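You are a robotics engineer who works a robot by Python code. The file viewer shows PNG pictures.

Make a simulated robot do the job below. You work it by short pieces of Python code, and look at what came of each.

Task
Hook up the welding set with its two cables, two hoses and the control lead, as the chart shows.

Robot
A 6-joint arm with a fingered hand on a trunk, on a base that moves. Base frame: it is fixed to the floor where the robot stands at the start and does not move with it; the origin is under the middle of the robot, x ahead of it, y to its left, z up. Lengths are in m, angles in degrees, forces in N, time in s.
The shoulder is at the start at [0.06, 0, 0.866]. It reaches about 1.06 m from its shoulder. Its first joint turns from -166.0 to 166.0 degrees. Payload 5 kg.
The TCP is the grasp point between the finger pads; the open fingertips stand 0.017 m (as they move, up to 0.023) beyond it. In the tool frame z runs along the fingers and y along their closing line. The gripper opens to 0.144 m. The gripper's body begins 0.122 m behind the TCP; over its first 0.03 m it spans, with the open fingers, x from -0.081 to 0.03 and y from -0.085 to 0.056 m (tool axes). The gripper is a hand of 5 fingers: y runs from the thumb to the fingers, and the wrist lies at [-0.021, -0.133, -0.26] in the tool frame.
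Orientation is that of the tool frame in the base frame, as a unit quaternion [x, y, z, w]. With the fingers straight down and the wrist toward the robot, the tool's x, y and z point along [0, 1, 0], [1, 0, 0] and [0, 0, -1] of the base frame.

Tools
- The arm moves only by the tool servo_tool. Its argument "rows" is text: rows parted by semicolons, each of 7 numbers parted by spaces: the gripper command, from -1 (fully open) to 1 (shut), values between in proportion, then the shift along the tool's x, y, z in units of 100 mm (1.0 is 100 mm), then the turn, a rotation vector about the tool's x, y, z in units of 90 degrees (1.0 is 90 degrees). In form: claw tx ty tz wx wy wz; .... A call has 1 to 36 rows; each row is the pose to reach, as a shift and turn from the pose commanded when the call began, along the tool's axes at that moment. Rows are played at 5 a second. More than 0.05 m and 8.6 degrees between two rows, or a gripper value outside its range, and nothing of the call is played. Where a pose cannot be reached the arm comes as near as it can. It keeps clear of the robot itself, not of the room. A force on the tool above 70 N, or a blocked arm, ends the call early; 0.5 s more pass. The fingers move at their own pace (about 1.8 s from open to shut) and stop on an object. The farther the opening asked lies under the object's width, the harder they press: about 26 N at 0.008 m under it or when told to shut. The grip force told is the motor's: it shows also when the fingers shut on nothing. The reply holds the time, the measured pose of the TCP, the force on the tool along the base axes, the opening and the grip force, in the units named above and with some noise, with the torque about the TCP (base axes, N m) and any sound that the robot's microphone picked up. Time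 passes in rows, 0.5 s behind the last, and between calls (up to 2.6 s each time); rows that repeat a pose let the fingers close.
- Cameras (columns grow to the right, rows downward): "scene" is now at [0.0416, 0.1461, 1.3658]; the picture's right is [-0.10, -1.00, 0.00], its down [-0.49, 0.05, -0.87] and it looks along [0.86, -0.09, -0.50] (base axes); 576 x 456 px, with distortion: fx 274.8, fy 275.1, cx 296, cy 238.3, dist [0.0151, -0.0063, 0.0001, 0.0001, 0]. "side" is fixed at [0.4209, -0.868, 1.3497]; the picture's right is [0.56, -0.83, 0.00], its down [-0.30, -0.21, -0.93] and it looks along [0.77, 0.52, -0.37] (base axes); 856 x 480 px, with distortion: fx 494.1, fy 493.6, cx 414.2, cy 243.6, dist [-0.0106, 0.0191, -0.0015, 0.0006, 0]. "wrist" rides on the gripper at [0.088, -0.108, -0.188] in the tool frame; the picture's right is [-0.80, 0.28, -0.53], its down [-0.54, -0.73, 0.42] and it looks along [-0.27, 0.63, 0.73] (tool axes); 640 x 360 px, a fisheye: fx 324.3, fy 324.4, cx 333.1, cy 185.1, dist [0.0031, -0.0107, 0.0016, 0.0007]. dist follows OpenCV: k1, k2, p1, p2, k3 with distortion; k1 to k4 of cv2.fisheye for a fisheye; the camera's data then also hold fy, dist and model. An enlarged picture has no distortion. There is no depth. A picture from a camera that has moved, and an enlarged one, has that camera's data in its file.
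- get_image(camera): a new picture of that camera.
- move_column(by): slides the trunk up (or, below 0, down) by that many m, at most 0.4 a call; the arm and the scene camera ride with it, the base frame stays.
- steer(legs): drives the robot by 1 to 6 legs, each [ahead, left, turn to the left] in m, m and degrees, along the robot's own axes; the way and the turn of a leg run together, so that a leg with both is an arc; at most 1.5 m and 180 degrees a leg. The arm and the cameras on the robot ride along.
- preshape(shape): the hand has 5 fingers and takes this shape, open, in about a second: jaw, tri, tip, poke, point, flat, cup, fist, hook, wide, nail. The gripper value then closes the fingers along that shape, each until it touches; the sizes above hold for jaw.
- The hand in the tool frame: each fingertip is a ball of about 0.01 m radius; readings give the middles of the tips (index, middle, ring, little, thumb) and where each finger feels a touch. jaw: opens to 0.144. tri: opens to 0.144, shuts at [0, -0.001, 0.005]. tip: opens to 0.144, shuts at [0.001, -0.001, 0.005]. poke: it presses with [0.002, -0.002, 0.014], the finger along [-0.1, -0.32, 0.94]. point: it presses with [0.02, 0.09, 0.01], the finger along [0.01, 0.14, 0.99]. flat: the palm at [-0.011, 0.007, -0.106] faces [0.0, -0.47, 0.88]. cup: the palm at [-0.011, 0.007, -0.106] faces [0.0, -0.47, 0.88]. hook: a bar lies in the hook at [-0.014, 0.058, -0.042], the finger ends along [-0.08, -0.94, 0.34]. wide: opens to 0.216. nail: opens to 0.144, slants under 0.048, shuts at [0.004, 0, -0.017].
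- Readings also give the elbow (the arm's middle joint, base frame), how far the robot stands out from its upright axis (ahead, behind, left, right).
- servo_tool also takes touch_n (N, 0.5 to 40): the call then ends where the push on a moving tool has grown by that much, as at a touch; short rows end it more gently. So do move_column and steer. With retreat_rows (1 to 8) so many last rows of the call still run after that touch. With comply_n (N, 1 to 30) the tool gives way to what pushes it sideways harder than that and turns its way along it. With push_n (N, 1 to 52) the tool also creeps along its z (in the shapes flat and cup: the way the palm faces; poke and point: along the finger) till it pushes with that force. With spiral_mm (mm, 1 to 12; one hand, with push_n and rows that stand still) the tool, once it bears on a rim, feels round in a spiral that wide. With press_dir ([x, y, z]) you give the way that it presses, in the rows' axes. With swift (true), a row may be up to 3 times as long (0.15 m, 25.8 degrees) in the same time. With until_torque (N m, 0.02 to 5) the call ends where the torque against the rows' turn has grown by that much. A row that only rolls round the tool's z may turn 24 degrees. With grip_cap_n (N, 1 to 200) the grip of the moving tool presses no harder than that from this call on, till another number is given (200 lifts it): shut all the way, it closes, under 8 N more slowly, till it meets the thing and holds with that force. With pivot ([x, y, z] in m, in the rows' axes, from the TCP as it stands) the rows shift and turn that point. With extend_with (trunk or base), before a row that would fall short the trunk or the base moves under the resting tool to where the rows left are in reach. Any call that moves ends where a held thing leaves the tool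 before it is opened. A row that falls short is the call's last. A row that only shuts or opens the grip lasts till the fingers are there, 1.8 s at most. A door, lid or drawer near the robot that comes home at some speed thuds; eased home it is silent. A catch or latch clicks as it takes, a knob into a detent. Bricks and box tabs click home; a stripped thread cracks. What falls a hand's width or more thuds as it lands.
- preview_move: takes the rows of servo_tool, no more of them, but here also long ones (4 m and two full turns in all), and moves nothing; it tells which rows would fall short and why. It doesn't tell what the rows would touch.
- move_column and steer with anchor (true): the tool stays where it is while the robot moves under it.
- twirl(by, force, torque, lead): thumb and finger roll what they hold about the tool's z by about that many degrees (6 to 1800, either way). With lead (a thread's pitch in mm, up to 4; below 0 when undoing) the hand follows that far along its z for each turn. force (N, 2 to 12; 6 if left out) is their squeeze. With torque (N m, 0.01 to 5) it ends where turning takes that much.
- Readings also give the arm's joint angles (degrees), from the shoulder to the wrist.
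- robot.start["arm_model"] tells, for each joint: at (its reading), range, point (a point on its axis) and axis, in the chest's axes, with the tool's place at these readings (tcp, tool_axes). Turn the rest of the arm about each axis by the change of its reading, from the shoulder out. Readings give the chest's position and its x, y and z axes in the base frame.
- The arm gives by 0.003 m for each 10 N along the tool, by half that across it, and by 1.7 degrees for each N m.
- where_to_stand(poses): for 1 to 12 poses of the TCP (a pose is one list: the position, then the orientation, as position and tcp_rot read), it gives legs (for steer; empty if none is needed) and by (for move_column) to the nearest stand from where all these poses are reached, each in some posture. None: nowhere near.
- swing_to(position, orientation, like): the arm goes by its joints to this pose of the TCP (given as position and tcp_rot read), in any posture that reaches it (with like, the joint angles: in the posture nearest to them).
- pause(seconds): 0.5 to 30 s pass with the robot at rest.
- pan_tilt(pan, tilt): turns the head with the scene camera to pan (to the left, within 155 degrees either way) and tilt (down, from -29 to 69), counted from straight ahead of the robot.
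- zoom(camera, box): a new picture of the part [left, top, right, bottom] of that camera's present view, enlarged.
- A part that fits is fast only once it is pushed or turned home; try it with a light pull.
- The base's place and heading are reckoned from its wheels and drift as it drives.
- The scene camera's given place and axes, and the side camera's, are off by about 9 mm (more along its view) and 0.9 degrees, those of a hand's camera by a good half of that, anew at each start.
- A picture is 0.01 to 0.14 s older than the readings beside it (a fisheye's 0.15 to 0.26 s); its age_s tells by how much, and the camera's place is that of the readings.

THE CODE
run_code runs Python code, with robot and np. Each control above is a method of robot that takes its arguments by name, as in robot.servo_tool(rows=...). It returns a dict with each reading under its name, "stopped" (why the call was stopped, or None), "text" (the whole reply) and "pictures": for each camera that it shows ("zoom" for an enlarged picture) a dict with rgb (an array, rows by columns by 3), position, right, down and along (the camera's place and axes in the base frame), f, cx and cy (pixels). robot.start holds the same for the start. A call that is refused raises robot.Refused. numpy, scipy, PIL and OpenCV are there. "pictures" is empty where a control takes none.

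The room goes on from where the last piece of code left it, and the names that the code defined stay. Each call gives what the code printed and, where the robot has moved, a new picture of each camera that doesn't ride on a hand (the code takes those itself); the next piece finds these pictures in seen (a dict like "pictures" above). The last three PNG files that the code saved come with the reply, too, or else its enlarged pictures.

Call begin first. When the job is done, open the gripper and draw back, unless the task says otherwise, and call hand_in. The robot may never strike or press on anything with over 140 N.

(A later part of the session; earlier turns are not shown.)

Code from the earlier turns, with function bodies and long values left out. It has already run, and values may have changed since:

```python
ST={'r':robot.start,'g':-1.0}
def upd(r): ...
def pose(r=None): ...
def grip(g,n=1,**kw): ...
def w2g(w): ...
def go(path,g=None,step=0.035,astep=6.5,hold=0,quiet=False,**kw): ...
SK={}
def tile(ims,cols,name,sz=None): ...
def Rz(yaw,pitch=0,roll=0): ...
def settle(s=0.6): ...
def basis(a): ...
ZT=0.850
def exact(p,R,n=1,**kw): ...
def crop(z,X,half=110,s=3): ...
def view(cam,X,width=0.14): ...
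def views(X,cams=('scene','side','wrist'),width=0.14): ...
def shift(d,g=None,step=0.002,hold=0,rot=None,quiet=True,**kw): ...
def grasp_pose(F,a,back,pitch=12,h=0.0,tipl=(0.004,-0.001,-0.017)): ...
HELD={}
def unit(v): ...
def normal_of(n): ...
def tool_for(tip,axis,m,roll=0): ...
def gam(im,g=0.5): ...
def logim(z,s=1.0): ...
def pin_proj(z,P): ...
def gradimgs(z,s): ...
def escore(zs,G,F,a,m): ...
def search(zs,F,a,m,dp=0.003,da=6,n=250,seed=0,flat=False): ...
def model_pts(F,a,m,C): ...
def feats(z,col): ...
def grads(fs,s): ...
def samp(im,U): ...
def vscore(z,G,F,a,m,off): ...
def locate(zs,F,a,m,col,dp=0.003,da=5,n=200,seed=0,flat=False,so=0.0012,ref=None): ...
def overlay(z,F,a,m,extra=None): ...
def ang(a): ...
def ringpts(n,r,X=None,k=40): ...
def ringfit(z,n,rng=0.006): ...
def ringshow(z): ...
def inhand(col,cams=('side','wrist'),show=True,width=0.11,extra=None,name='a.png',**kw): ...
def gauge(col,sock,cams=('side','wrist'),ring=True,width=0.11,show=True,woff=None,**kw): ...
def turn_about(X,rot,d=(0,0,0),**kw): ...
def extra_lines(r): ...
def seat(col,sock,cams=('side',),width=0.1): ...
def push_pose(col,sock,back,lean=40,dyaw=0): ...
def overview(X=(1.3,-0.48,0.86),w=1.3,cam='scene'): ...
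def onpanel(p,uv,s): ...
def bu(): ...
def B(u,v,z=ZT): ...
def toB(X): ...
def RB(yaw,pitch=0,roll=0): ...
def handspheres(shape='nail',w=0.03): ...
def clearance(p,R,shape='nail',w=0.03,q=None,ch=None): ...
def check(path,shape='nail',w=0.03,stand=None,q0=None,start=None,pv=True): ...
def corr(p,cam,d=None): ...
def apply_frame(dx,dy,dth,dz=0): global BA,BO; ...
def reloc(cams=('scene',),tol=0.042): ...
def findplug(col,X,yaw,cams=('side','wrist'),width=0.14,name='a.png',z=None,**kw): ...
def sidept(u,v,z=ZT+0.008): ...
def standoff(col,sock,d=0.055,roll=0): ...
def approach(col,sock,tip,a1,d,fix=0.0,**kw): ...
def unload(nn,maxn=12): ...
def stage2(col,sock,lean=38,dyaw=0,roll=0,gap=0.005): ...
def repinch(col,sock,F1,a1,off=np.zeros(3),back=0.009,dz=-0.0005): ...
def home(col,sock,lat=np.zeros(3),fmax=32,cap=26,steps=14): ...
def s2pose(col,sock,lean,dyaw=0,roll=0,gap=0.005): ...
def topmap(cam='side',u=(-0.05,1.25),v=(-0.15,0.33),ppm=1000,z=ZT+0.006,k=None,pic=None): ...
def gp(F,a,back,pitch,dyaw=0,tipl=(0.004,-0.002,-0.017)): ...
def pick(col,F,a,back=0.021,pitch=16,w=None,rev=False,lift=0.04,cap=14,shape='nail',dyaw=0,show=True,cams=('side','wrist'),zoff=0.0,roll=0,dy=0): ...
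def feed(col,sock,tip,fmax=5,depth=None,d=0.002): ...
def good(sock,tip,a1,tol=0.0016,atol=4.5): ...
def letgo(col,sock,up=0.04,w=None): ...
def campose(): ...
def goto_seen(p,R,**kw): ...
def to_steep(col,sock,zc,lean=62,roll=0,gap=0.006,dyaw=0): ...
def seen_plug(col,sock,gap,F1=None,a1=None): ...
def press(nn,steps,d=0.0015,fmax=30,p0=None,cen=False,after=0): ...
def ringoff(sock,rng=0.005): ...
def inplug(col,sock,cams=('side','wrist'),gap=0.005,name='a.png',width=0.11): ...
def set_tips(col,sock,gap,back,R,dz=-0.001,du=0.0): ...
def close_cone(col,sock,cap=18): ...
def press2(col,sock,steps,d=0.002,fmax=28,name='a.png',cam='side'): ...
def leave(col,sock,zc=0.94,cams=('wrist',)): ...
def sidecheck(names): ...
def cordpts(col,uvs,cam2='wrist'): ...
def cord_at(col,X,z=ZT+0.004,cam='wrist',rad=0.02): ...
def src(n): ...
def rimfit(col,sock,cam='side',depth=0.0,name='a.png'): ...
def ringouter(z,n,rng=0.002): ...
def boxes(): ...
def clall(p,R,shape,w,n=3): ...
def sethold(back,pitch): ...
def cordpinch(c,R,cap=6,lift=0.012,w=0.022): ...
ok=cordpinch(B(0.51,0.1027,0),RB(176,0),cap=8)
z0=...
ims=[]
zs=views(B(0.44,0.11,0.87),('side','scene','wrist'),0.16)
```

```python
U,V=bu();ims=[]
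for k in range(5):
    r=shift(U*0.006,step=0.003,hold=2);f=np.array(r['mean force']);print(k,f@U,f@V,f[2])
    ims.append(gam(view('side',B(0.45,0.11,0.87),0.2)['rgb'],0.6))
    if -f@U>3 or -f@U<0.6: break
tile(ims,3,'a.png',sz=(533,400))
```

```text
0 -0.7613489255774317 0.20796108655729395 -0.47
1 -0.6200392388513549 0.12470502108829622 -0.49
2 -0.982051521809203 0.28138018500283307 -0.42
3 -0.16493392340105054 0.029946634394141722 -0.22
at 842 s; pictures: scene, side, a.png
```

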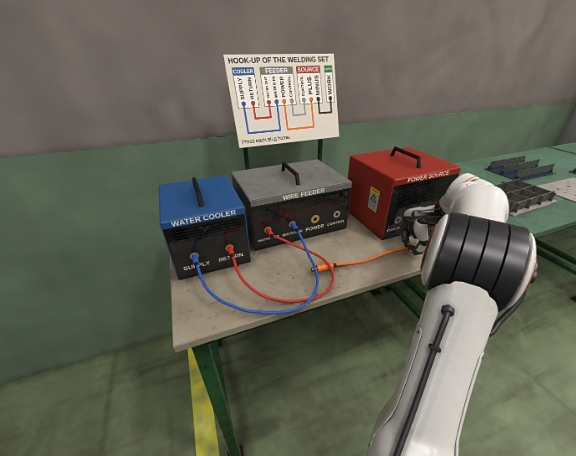

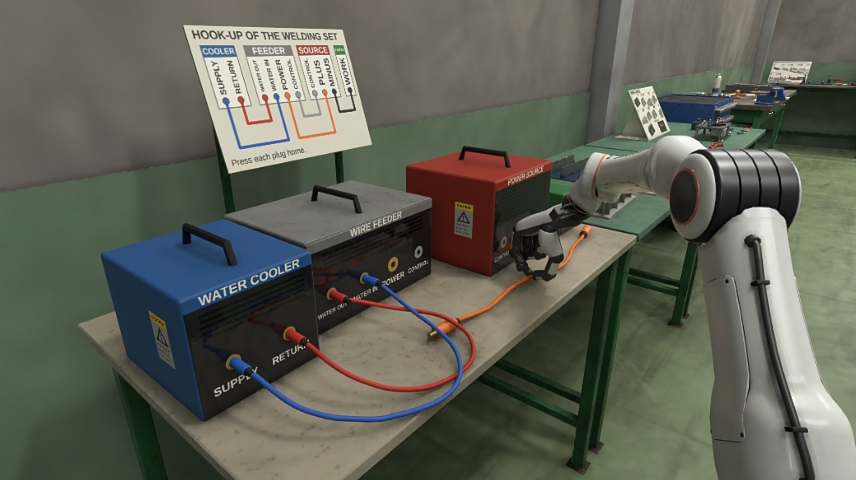

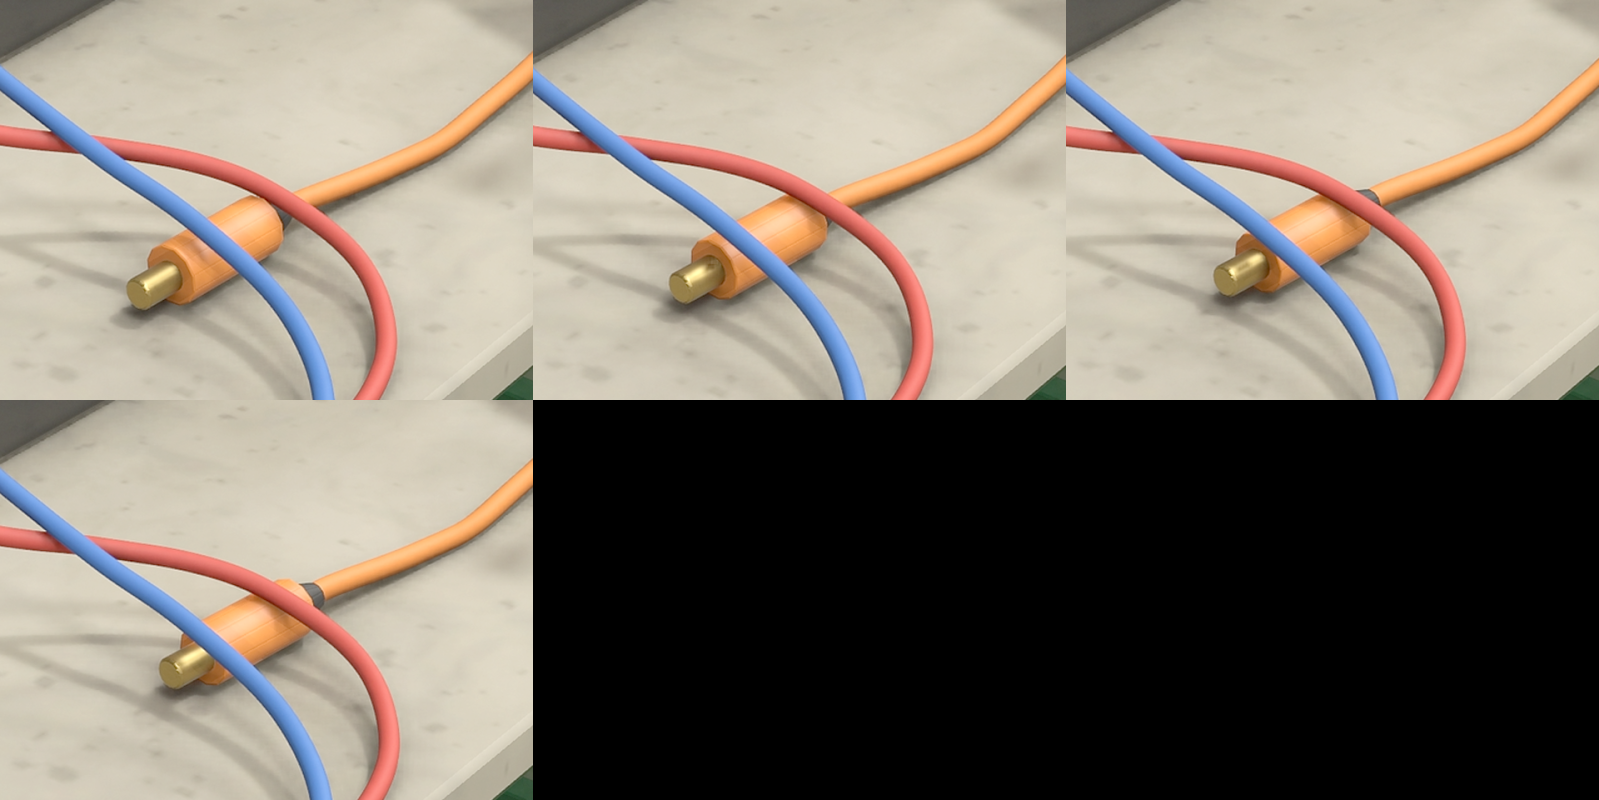

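```python
ims=[]
for u,v,y in((0.785,0.08,168),(0.825,0.075,170)):
    r=go((B(u,v,z0),RB(y,0)),step=0.006,astep=3,touch_n=4,quiet=True);st=r['stopped'];r=settle();print(st,r['mean force'],r['grasp_force']);ims.append(topmap('side',u=(0.1,1.4),v=(-0.1,0.3)))
    if st: break
tile(ims,1,'a.png')
tile([gam(view('side',B(1.15,0.13,0.86),0.3)['rgb'],0.6)],1,'b.png')
```

```text
None [-0.76, 0.01, -0.32] 7.6
None [-0.4, 0.07, -0.67] 8.3
at 848 s; pictures: scene, side, a.png, b.png
```

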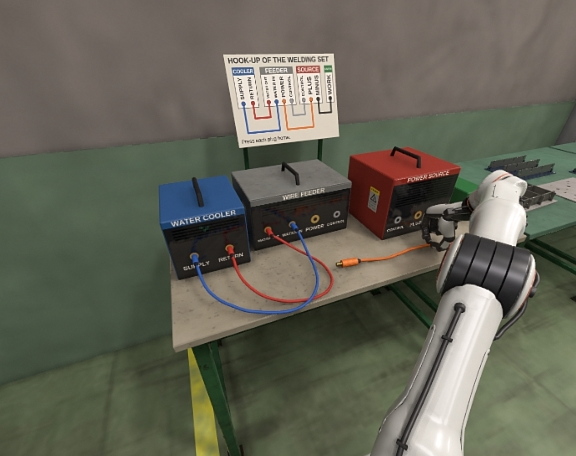

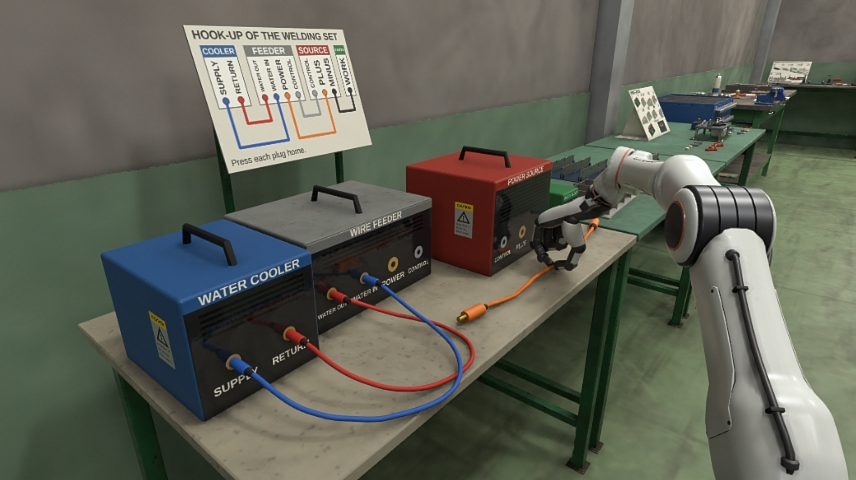

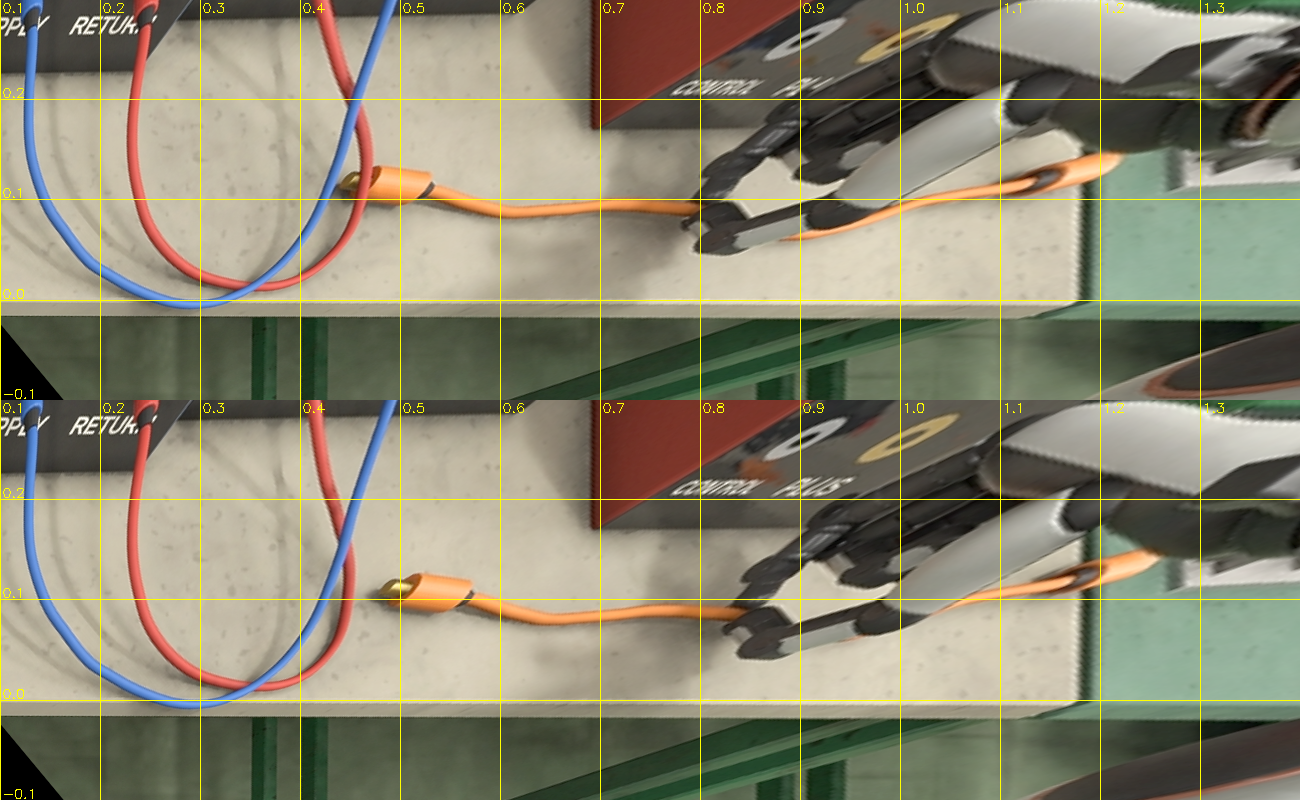

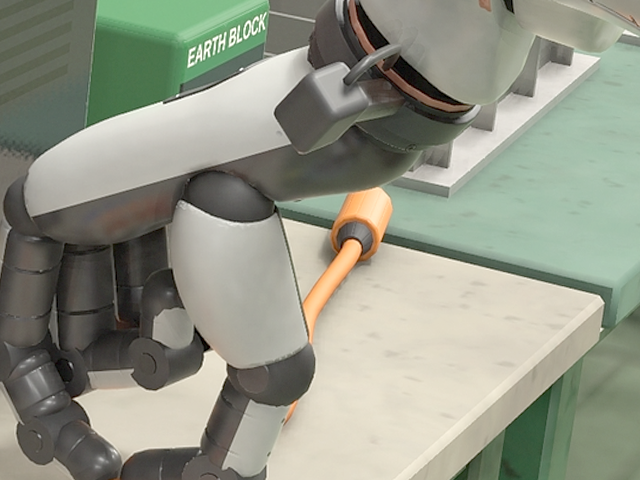

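```python
r=shift([0,0,-0.009],step=0.003,touch_n=3);grip(w2g(0.024),3,grip_cap_n=200);shift([0,0,0.05],step=0.012);settle();ST['cmd']=pose()
F,a=findplug('orange',B(0.53,0.104,0),173,cams=('side','scene'),name=None)
pg,Rg=gp(F,a,0.033,8)
path=[(pg+[0,0,0.07],Rg)];check(path+[(pg,Rg)],w=0.036)
go(path,g=w2g(0.036),step=0.025,astep=5,quiet=True);settle(1)
F,a=findplug('orange',F-a*0.025,173)
```

```text
orange [0.4965 0.1096 0.8615] yaw 171.8 pitch 0.6 (array([0.48, 0.48]), array([1.3, 0.3]))
[0.531 0.107 0.915] [ 37.  11.  96.  18.  56. -61.] min|j6| 56 maxj4 96 (0.021, 'index', 'source') 
[0.531 0.107 0.845] [ 37.  14. 102.  27.  47. -66.] min|j6| 47 maxj4 102 (0.039, 'curled', 'table') 
every row is in reach
orange [0.4974 0.1092 0.8616] yaw 171.6 pitch 0.4 (array([0.5 , 0.53]), array([-1. ,  0.3]))
at 856 s; pictures: scene, side, a.png
```

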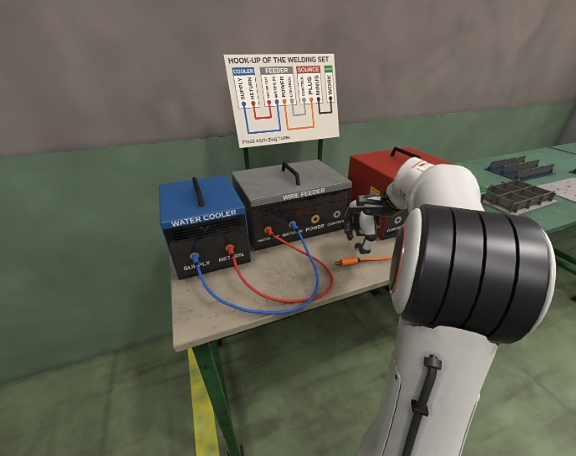

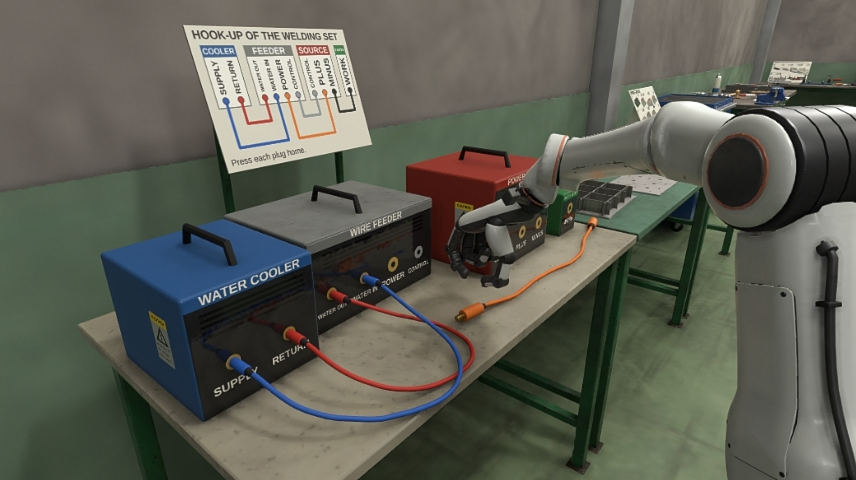

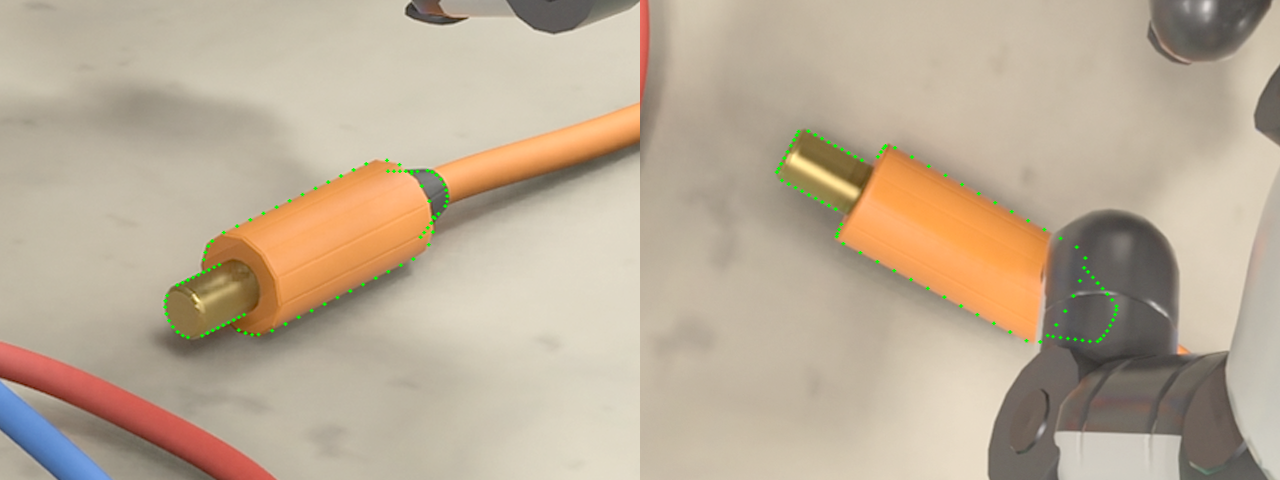

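```python
def firm(caps=(9,14,18)):
    for c in caps:
        r=grip(1,5,grip_cap_n=c);print(c,r['grip_width'],r['grasp_force'],r.get('touch'))
    settle();ST['cmd']=pose()
ok=pick('orange',F,a,back=0.036,pitch=8,w=0.036,lift=0.006,cap=5,show=False)
if ok:
    firm()
    inhand('orange',show=False,width=0.13);tile(HELD['ims']+[HELD['i0']],2,'a.png')
```

```text
err [-0.3591 -0.984   1.5912] [-0.07 -0.21  0.02]
down to -1.4 mm [0.29, -0.2, 0.67] [[0.0, 0.022, -0.0064], None, None, None, [-0.0036, -0.0208, -0.0071]]
shut 0.0198 5.3 [[0.0031, 0.0124, -0.0139], None, None, None, [0.0018, -0.0126, -0.0168]]
None
lifted 0.0192 3.1 [0.21, 0.24, -1.08] [[0.004, 0.0109, -0.0172], None, None, None, [0.0035, -0.0124, -0.0192]]
9 0.0185 4.1 [[0.0031, 0.0112, -0.0161], None, None, None, [0.0035, -0.0129, -0.0189]]
14 0.0184 6.3 [[0.0042, 0.0102, -0.0159], None, None, None, [0.0032, -0.0134, -0.0185]]
18 0.018 8.2 [[0.0037, 0.0112, -0.0174], None, None, None, [0.0028, -0.0127, -0.0192]]
in hand [ 0.039   0.001  -0.0095] [ 0.9881 -0.0097  0.1538] world [ 1.2036 -0.4807  0.8626] yaw 165.1 pitch -0.6 (array([0.44, 0.54]), array([-1. ,  0.8]))
at 871 s; pictures: scene, side, a.png
```

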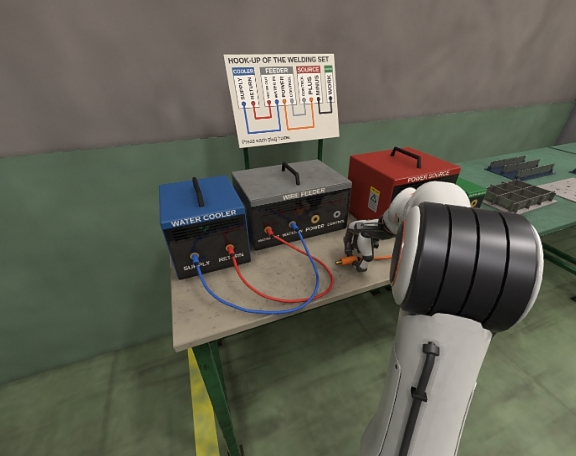

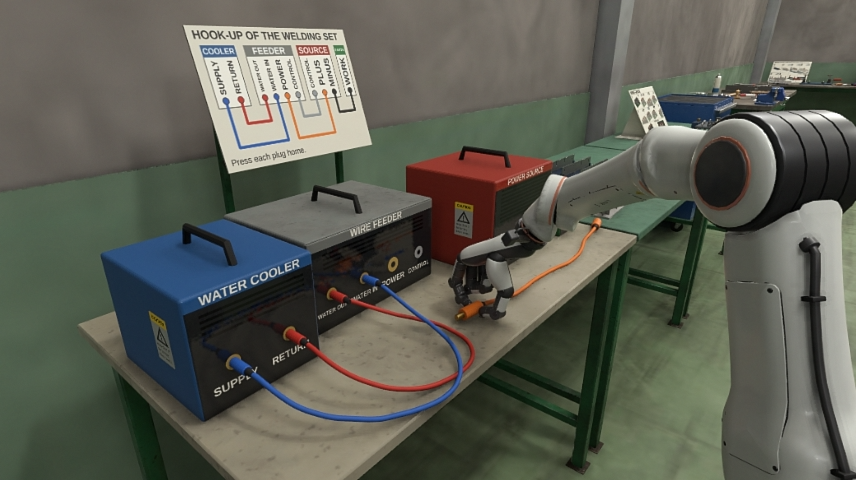

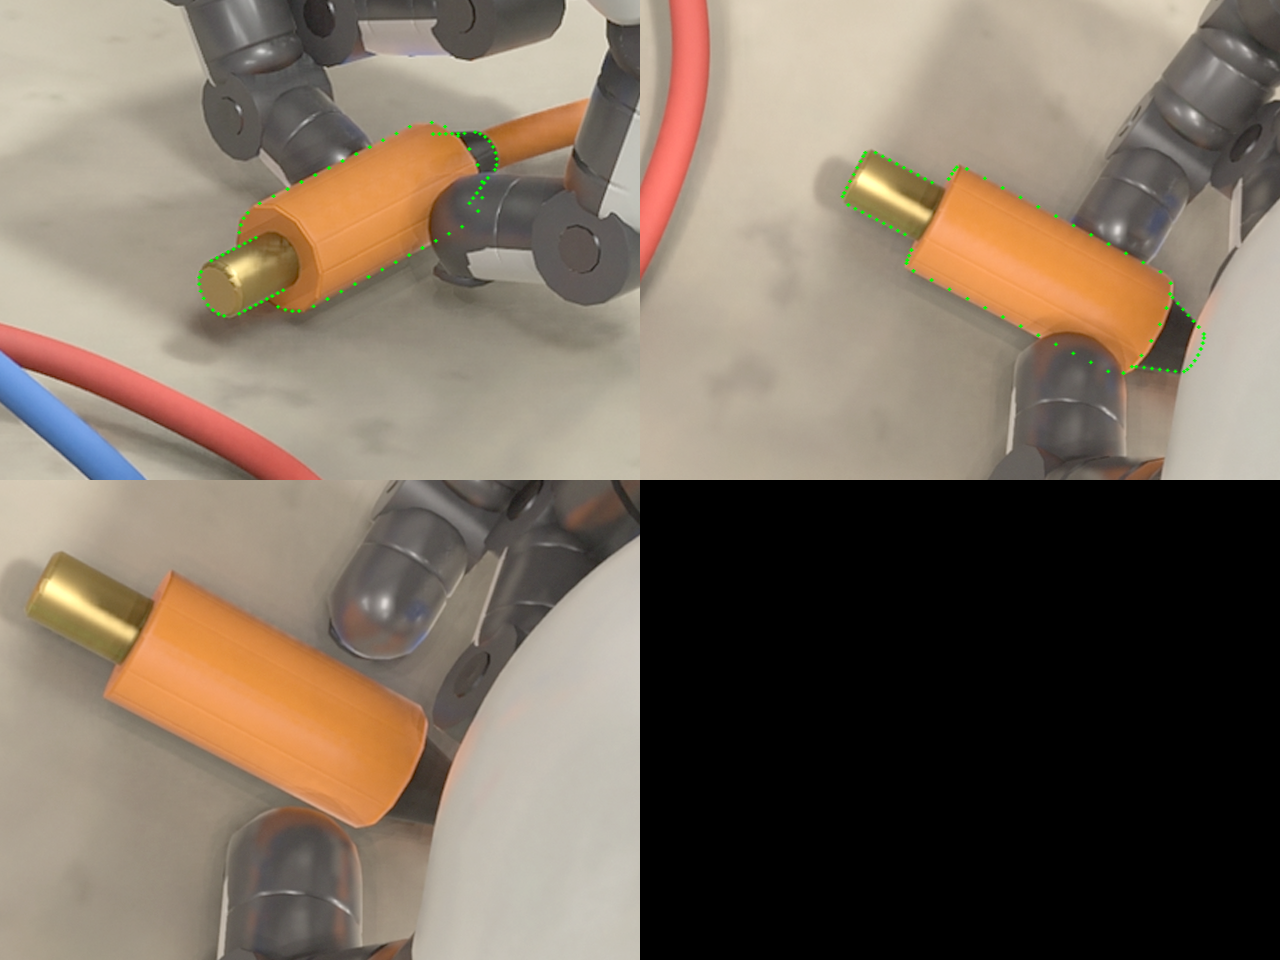

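```python
r=shift([0,0,-0.004],step=0.002,touch_n=2.5);grip(w2g(0.036),3,grip_cap_n=200);shift([0,0,0.06],step=0.012);settle()
upd(robot.preshape(shape='tri'));r=grip(w2g(0.038),4);r=settle();ST['cmd']=pose();print(r['fingertips'])
r=grip(w2g(0.024),4);r=settle();print(r['fingertips']);r=grip(w2g(0.038),4);settle(1)
F,a=findplug('orange',F-a*0.025,173)
```

```text
[[0.0133, 0.0291, 0.0058], [-0.0128, 0.0285, 0.005], [-0.0354, -0.0106, -0.0775], [-0.0517, -0.0122, -0.0881], [-0.0001, -0.03, 0.0041]]
[[0.0121, 0.0223, 0.0047], [-0.0119, 0.0215, 0.0063], [-0.0354, -0.0106, -0.0775], [-0.0517, -0.0122, -0.0881], [0.0, -0.0231, 0.0038]]
orange [0.4962 0.1079 0.862 ] yaw 172.1 pitch 0.4 (array([0.5 , 0.57]), array([-1.6,  0.3]))
at 886 s; pictures: scene, side, a.png
```

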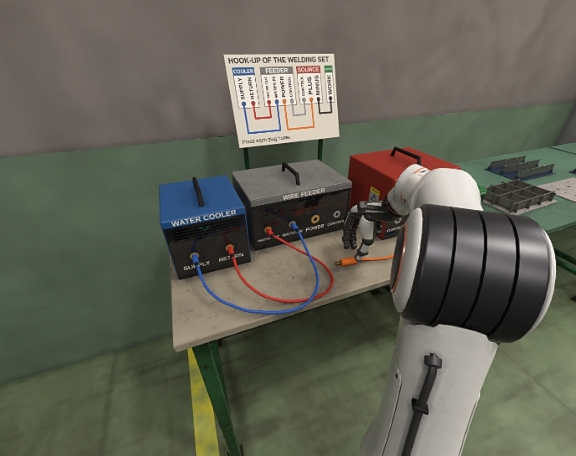

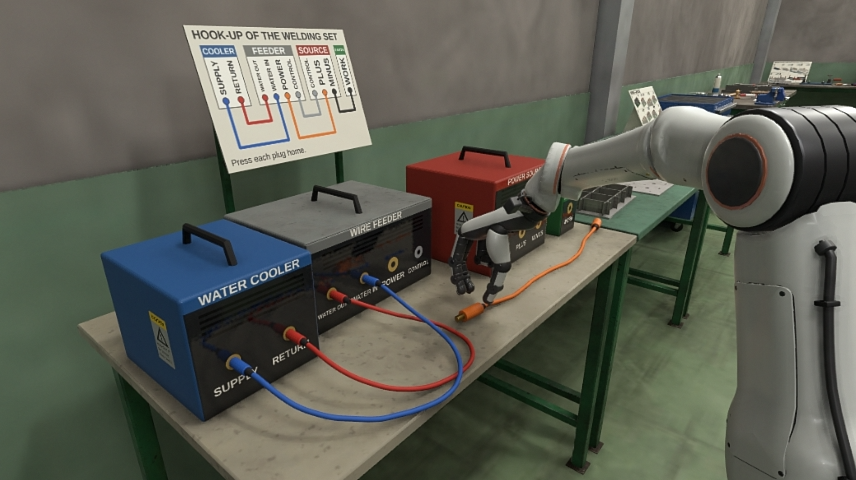

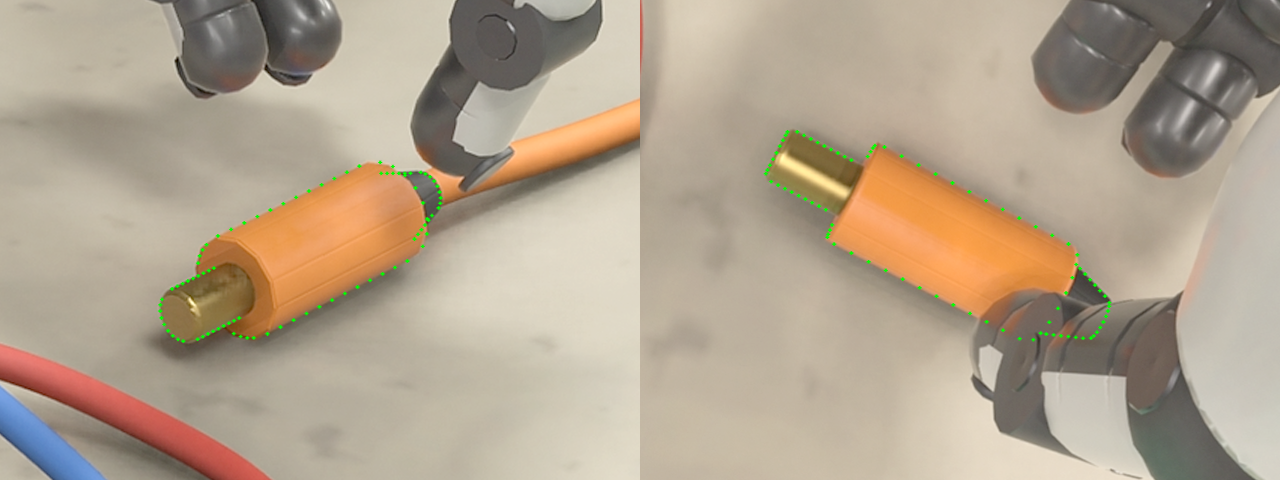

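```python
def pick3(col,F,a,back=0.033,pitch=2,roll=-1.5,w=0.036,push=5,lift=0.008,cap=6,dyaw=0,tipl=(0,-0.0005,0.005)):
    ah=unit([a[0],a[1],0]);yaw=np.degrees(np.arctan2(a[1],a[0]))+dyaw;R=Rz(yaw,pitch,roll)
    X=np.array(F)-ah*back;X[2]=ZT+0.0125;pg=X-R.apply(tipl)
    go((pg+[0,0,0.032],R),g=w2g(w),step=0.02,astep=5,quiet=True);exact(pg+[0,0,0.028],R)
    r=go((pg+[0,0,-0.007],R),step=0.002,touch_n=3,quiet=True);r=settle(0.5);dz=pose()[0][2]-pg[2]
    print('down to %.1f mm'%(dz*1000),r.get('mean force'),r.get('touch'));HELD['i0']=gam(view('wrist',X,0.11)['rgb'],0.6)
    if dz>0.005: print('STOPPED HIGH');tile([HELD['i0']],1,'a.png');return False
    r=grip(1,4,grip_cap_n=cap,push_n=push);ST['cmd']=None;print('shut',r['grip_width'],r['grasp_force'],r.get('touch'),r['fingertips'],r['wrist_force'],(pose()[0][2]-pg[2])*1000)
    p,Rm=pose();X[2]=F[2];HELD['F']=Rm.inv().apply(X+ah*back-p);HELD['F'][1]=-0.001;HELD['a']=Rm.inv().apply(ah)
    if lift:
        r=shift([0,0,lift],step=0.004,hold=1);r=settle();ST['cmd']=pose();print('lifted',r['grip_width'],r['grasp_force'],r.get('mean force'),r.get('touch'))
    return True
ok=pick3('orange',F,a)
if ok:
    firm((10,16,22))
    inhand('orange',show=False,width=0.13);tile(HELD['ims']+[HELD['i0']],2,'a.png');print(ST['r']['fingertips'])
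```

```text
err [-0.8983 -2.5477 -1.4083] [ 0.06 -0.17  0.06]
down to -0.0 mm [-0.06, 0.29, -0.08] None
shut 0.0206 5.8 [[0.0123, 0.0114, 0.0058], [-0.0115, 0.0114, 0.0049], None, None, [0.0029, -0.0202, 0.0112]] [[0.0115, 0.0193, 0.0062], [-0.0117, 0.0189, 0.0054], [-0.0359, -0.0083, -0.091], [-0.0519, -0.008, -0.0987], [-0.0005, -0.0222, 0.004]] [-0.1, -2.2, 5.4] -0.6083223047241848
lifted 0.0203 6.1 [0.13, 0.13, -0.78] [[0.0123, 0.0113, 0.006], [-0.0113, 0.0116, 0.0057], None, None, [0.0003, -0.013, 0.0051]]
10 0.0203 9.4 [[0.0122, 0.0102, 0.0056], [-0.0124, 0.0107, 0.005], None, None, [-0.0005, -0.0126, 0.0052]]
16 0.0189 16.0 [[0.0131, 0.011, 0.006], [-0.0119, 0.011, 0.0053], None, None, [0.0001, -0.0122, 0.0052]]
22 0.0179 22.1 [[0.013, 0.0111, 0.0058], [-0.0123, 0.0113, 0.0051], None, None, [0.0001, -0.0131, 0.0057]]
in hand [ 0.0333 -0.      0.0084] [ 0.9992 -0.0386  0.01  ] world [ 1.2005 -0.4848  0.8661] yaw 167.2 pitch 1.7 (array([0.38, 0.45]), array([-1.5, -1.1]))
[[0.0137, 0.0185, 0.006], [-0.0126, 0.0183, 0.005], [-0.0355, -0.0067, -0.0935], [-0.0526, -0.0082, -0.0996], [-0.0001, -0.0215, 0.0035]]
at 900 s; pictures: scene, side, a.png
```

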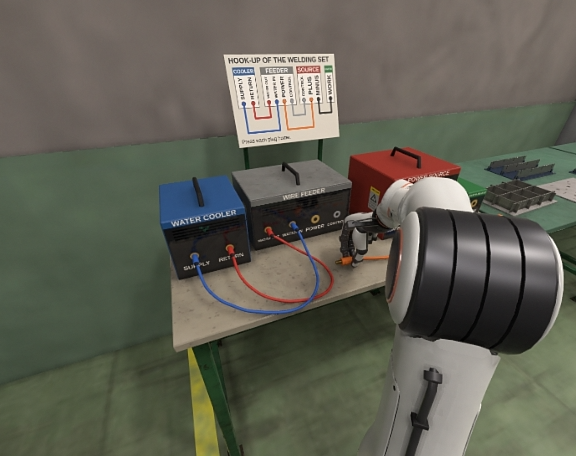

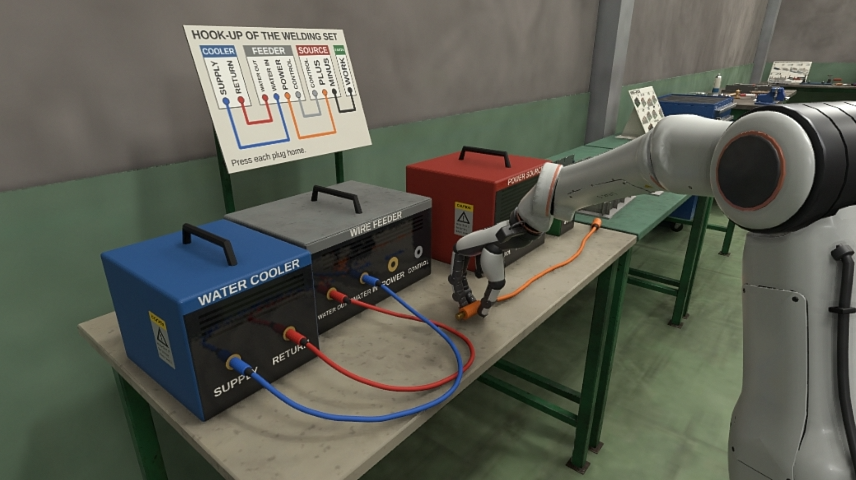

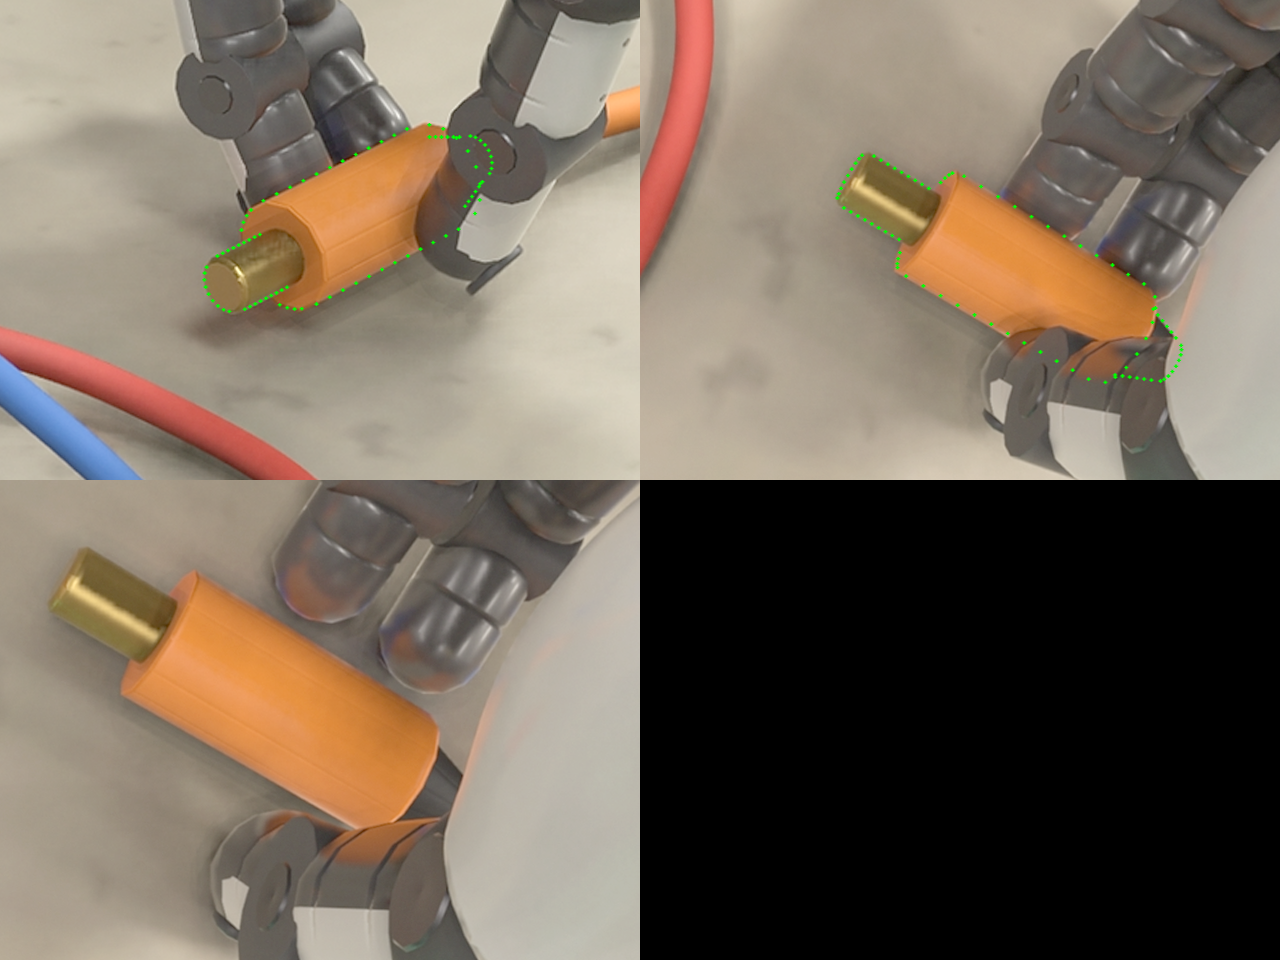

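```python
ps,Rs=standoff('orange','POW',0.045,roll=15)
for roll in (0,10,20): print(roll,clall(*standoff('orange','POW',-0.018,roll),'tri',0.024))
p,R=pose();U,V=bu()
path=[(p+[0,0,0.02],R),(B(0.515,0.14,p[2]+0.045),RB(132,3,5))]
check(path+[(ps,Rs)],'tri',0.024)
r=go(path,step=0.008,astep=3,quiet=True,touch_n=8);st=r['stopped'];r=settle();print(st,r['grasp_force'],r.get('touch'),r['mean force'],r['torque'])
tile([topmap('side',u=(0.1,1.4),v=(-0.15,0.3))],1,'b.png')
inhand('orange',width=0.13)
```

```text
0 [(3, 'thumb base', 'feeder'), (36, 'thumb', 'plug WIN'), (39, 'thumb', 'cord WIN')]
10 [(3, 'thumb base', 'feeder'), (42, 'camera', 'feeder handle'), (43, 'thumb', 'plug WIN')]
20 [(3, 'knuckle', 'feeder'), (48, 'thumb', 'plug WIN'), (49, 'camera', 'feeder handle')]
[0.529 0.102 0.893] [ 36.   8. 102.  20.  46. -61.] min|j6| 46 maxj4 102 (0.088, 'curled', 'table') 
[0.515 0.14  0.918] [ 22.  11.  93. -28.  53.  17.] min|j6| 42 maxj4 102 (0.09, 'knuckle', 'feeder') 
[0.492 0.188 0.934] [ 15.  30.  62. -51.  98.  46.] min|j6| 61 maxj4 89 (0.052, 'thumb', 'cord WIN') 
every row is in reach
None 22.4 [[0.0118, 0.0102, 0.005], [-0.013, 0.011, 0.0039], None, None, [0.0, -0.0136, 0.0054]] [0.45, 0.17, -1.25] [0.01, 0.0, 0.01]
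in hand [ 0.0338 -0.0007  0.0073] [ 0.9993 -0.0233  0.028 ] world [ 1.2029 -0.4283  0.9136] yaw 126.6 pitch 1.4 (array([0.51, 0.43]), array([-2.7, -0.9]))
at 905 s; pictures: scene, side, b.png, a.png
```

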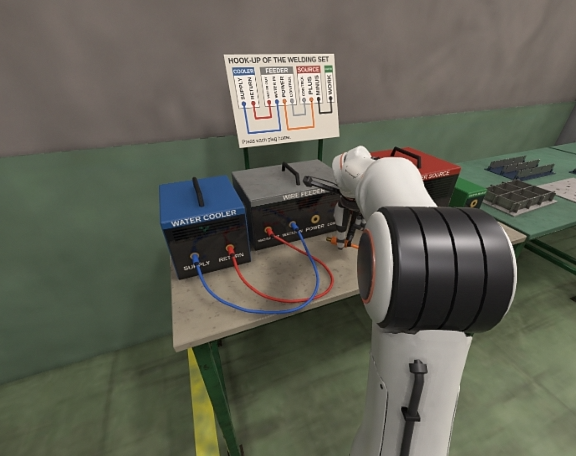

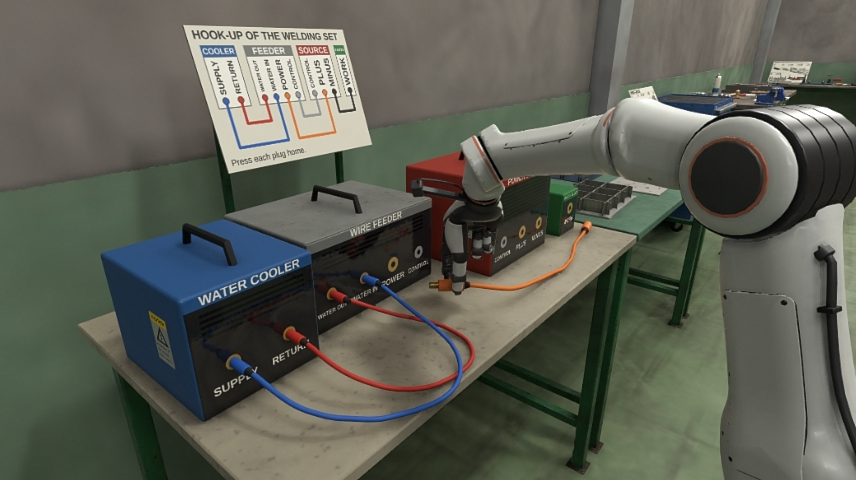

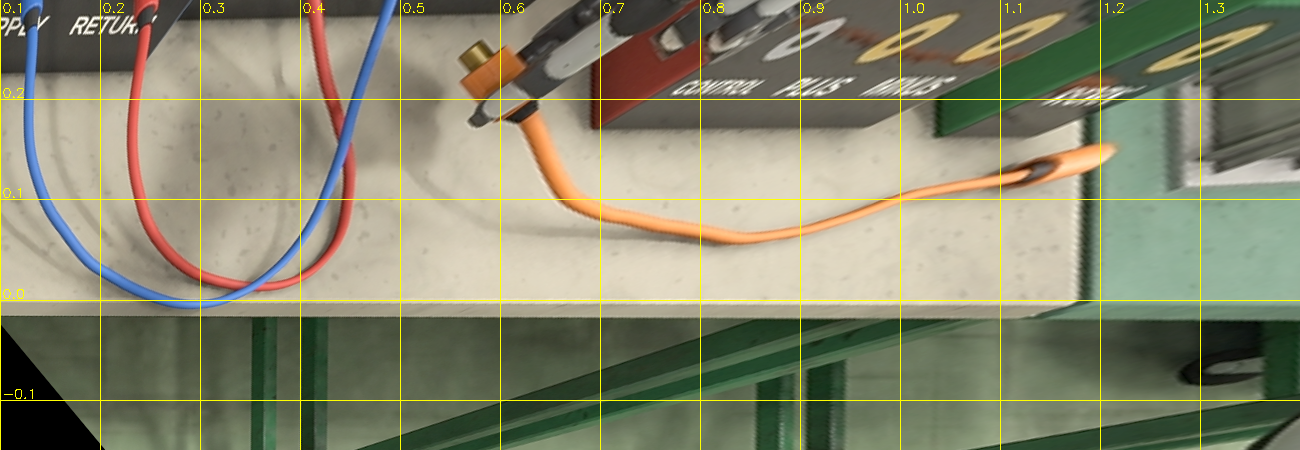

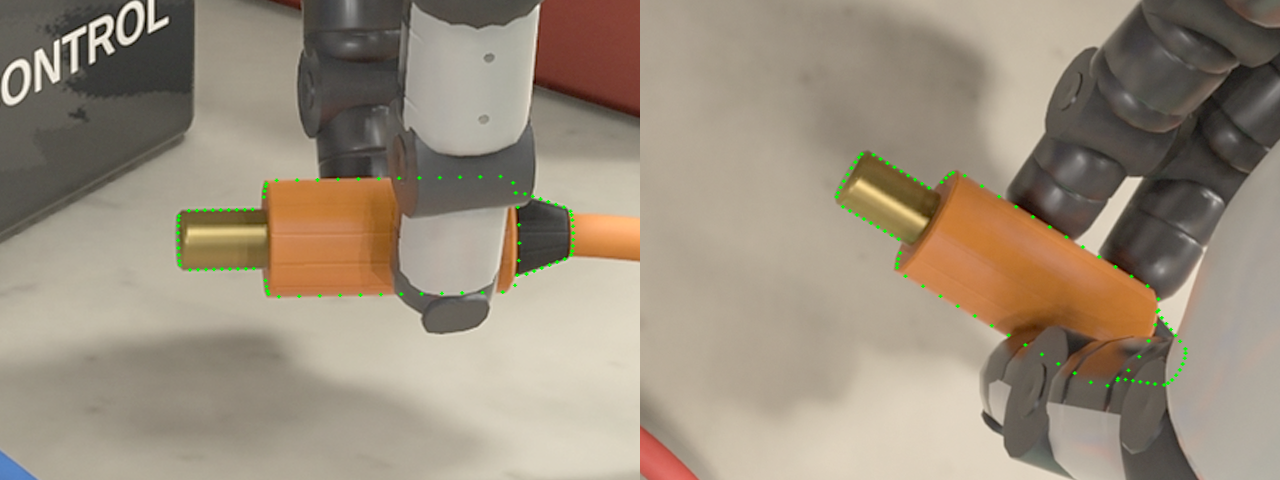

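```python
ps,Rs=standoff('orange','POW',0.048,roll=10)
r=go((ps,Rs),step=0.008,astep=3,quiet=True,touch_n=8);st=r['stopped'];r=settle(1);print(st,r['grasp_force'],r.get('touch'),r['mean force'],r['torque'])
tile([topmap('side',u=(0.1,1.4),v=(-0.15,0.3))],1,'b.png')
tip,a1=gauge('orange','POW',width=0.13)
```

```text
None 21.7 [[0.0124, 0.0099, 0.0051], [-0.0132, 0.0099, 0.0059], None, None, [-0.0002, -0.0128, 0.0049]] [0.17, -0.18, -1.09] [0.02, -0.02, 0.1]
ring [ 1.5 -1.8  0.4] 0.29
tip-socket (right,in,up) mm [ -1.1 -47.    0.3] yaw err 0.6 pitch -0.1 hand [0.0327 0.0002 0.0059] [ 0.9992 -0.0297  0.0259] (array([0.36, 0.38]), array([-0.9, -0.6]))
at 910 s; pictures: scene, side, b.png, a.png
```

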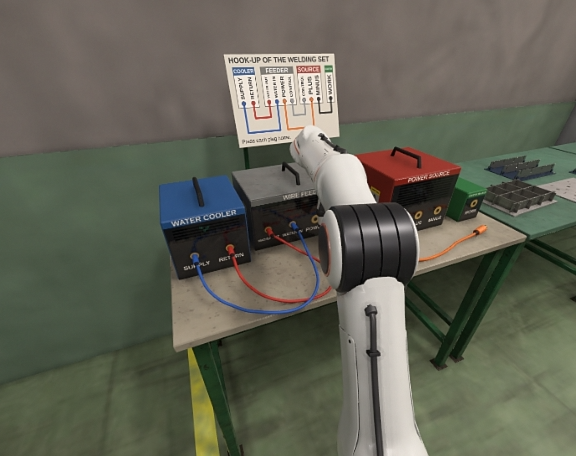

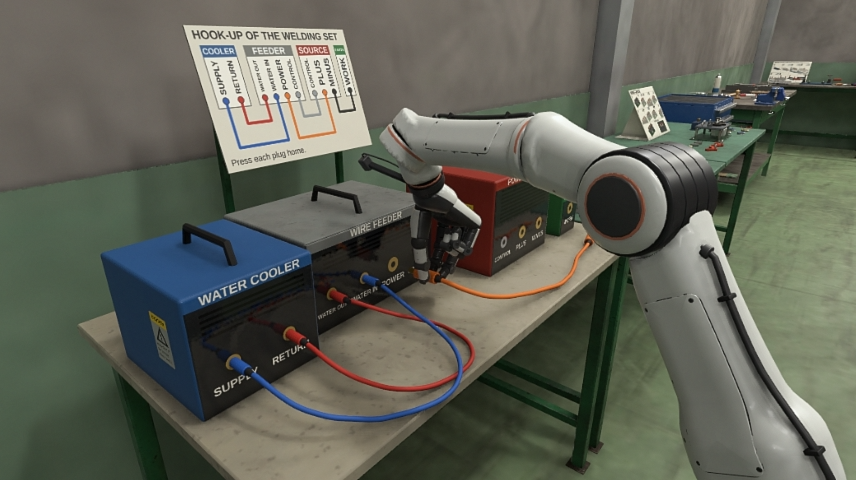

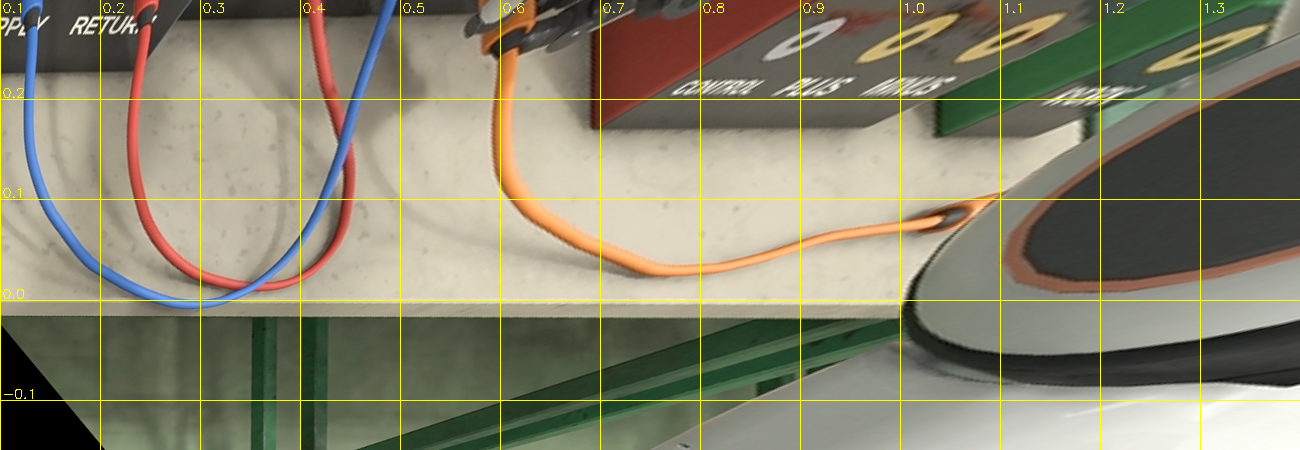

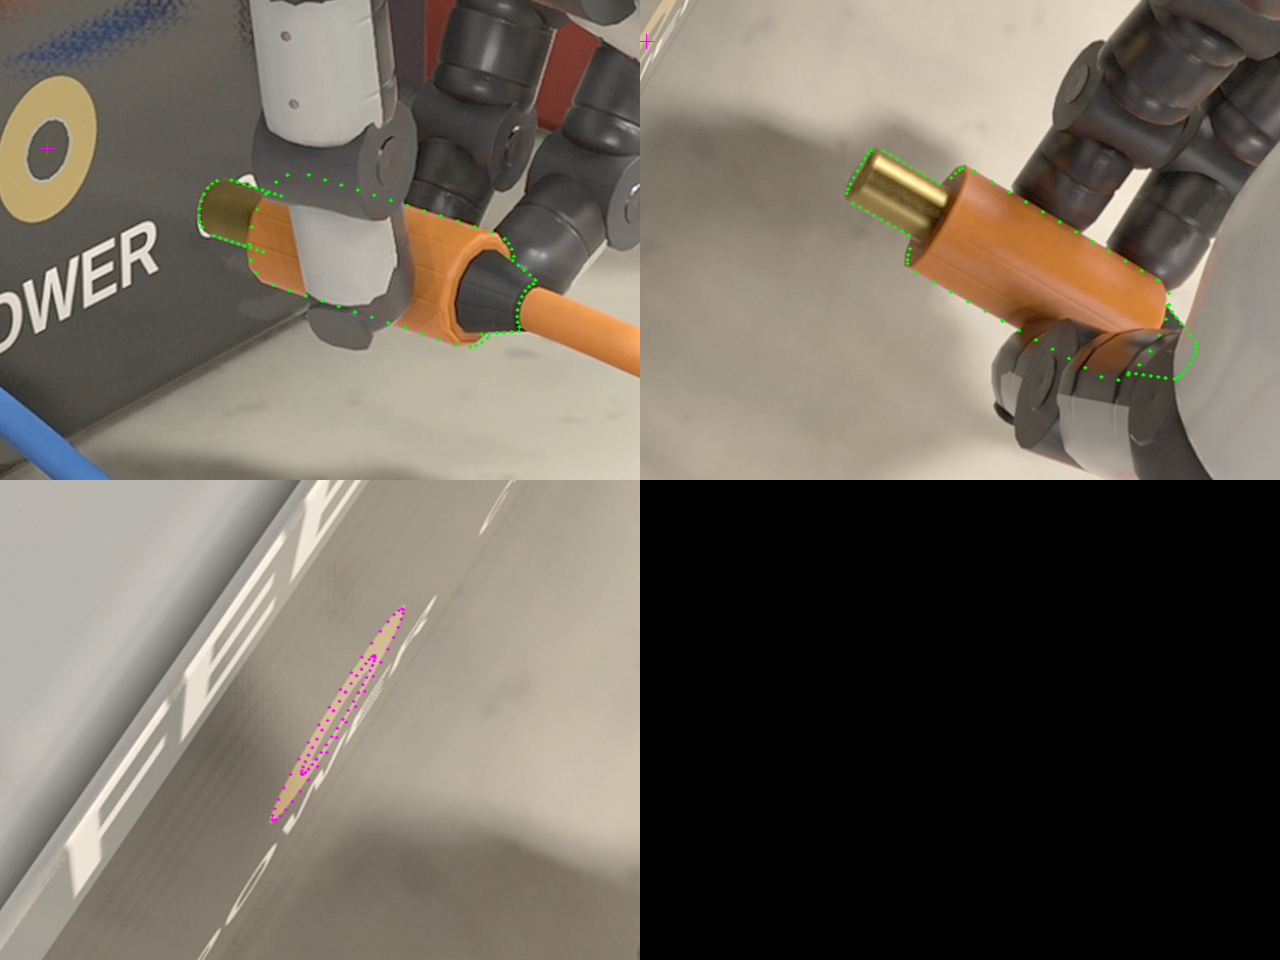

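```python
nn=normal_of('POW');uu=np.cross(nn,[0,0,1.])
r=shift(SK['POW']-nn*0.005-tip,step=0.004,hold=2,touch_n=5);print(r['stopped']);settle()
def creep(nn,n=8,d=0.001,f=1.3):
    f0=np.array(settle(0.6)['mean force']);x=0
    for k in range(n):
        r=shift(nn*d,step=0.001,hold=2);x+=d;ff=np.array(r['mean force'])-f0
        if -ff@nn>f: break
    print('crept %.1f mm, force %.1f'%(x*1000,-ff@nn));return x,-ff@nn
x,f=creep(nn,8)
du,dz=rimfit('orange','POW')
```

```text
None
crept 8.0 mm, force 1.6
ring [-0.6  0.5 -0.4] 0.33 pin right -0.4 up 0.4 score 0.87
at 921 s; pictures: scene, side, a.png
```

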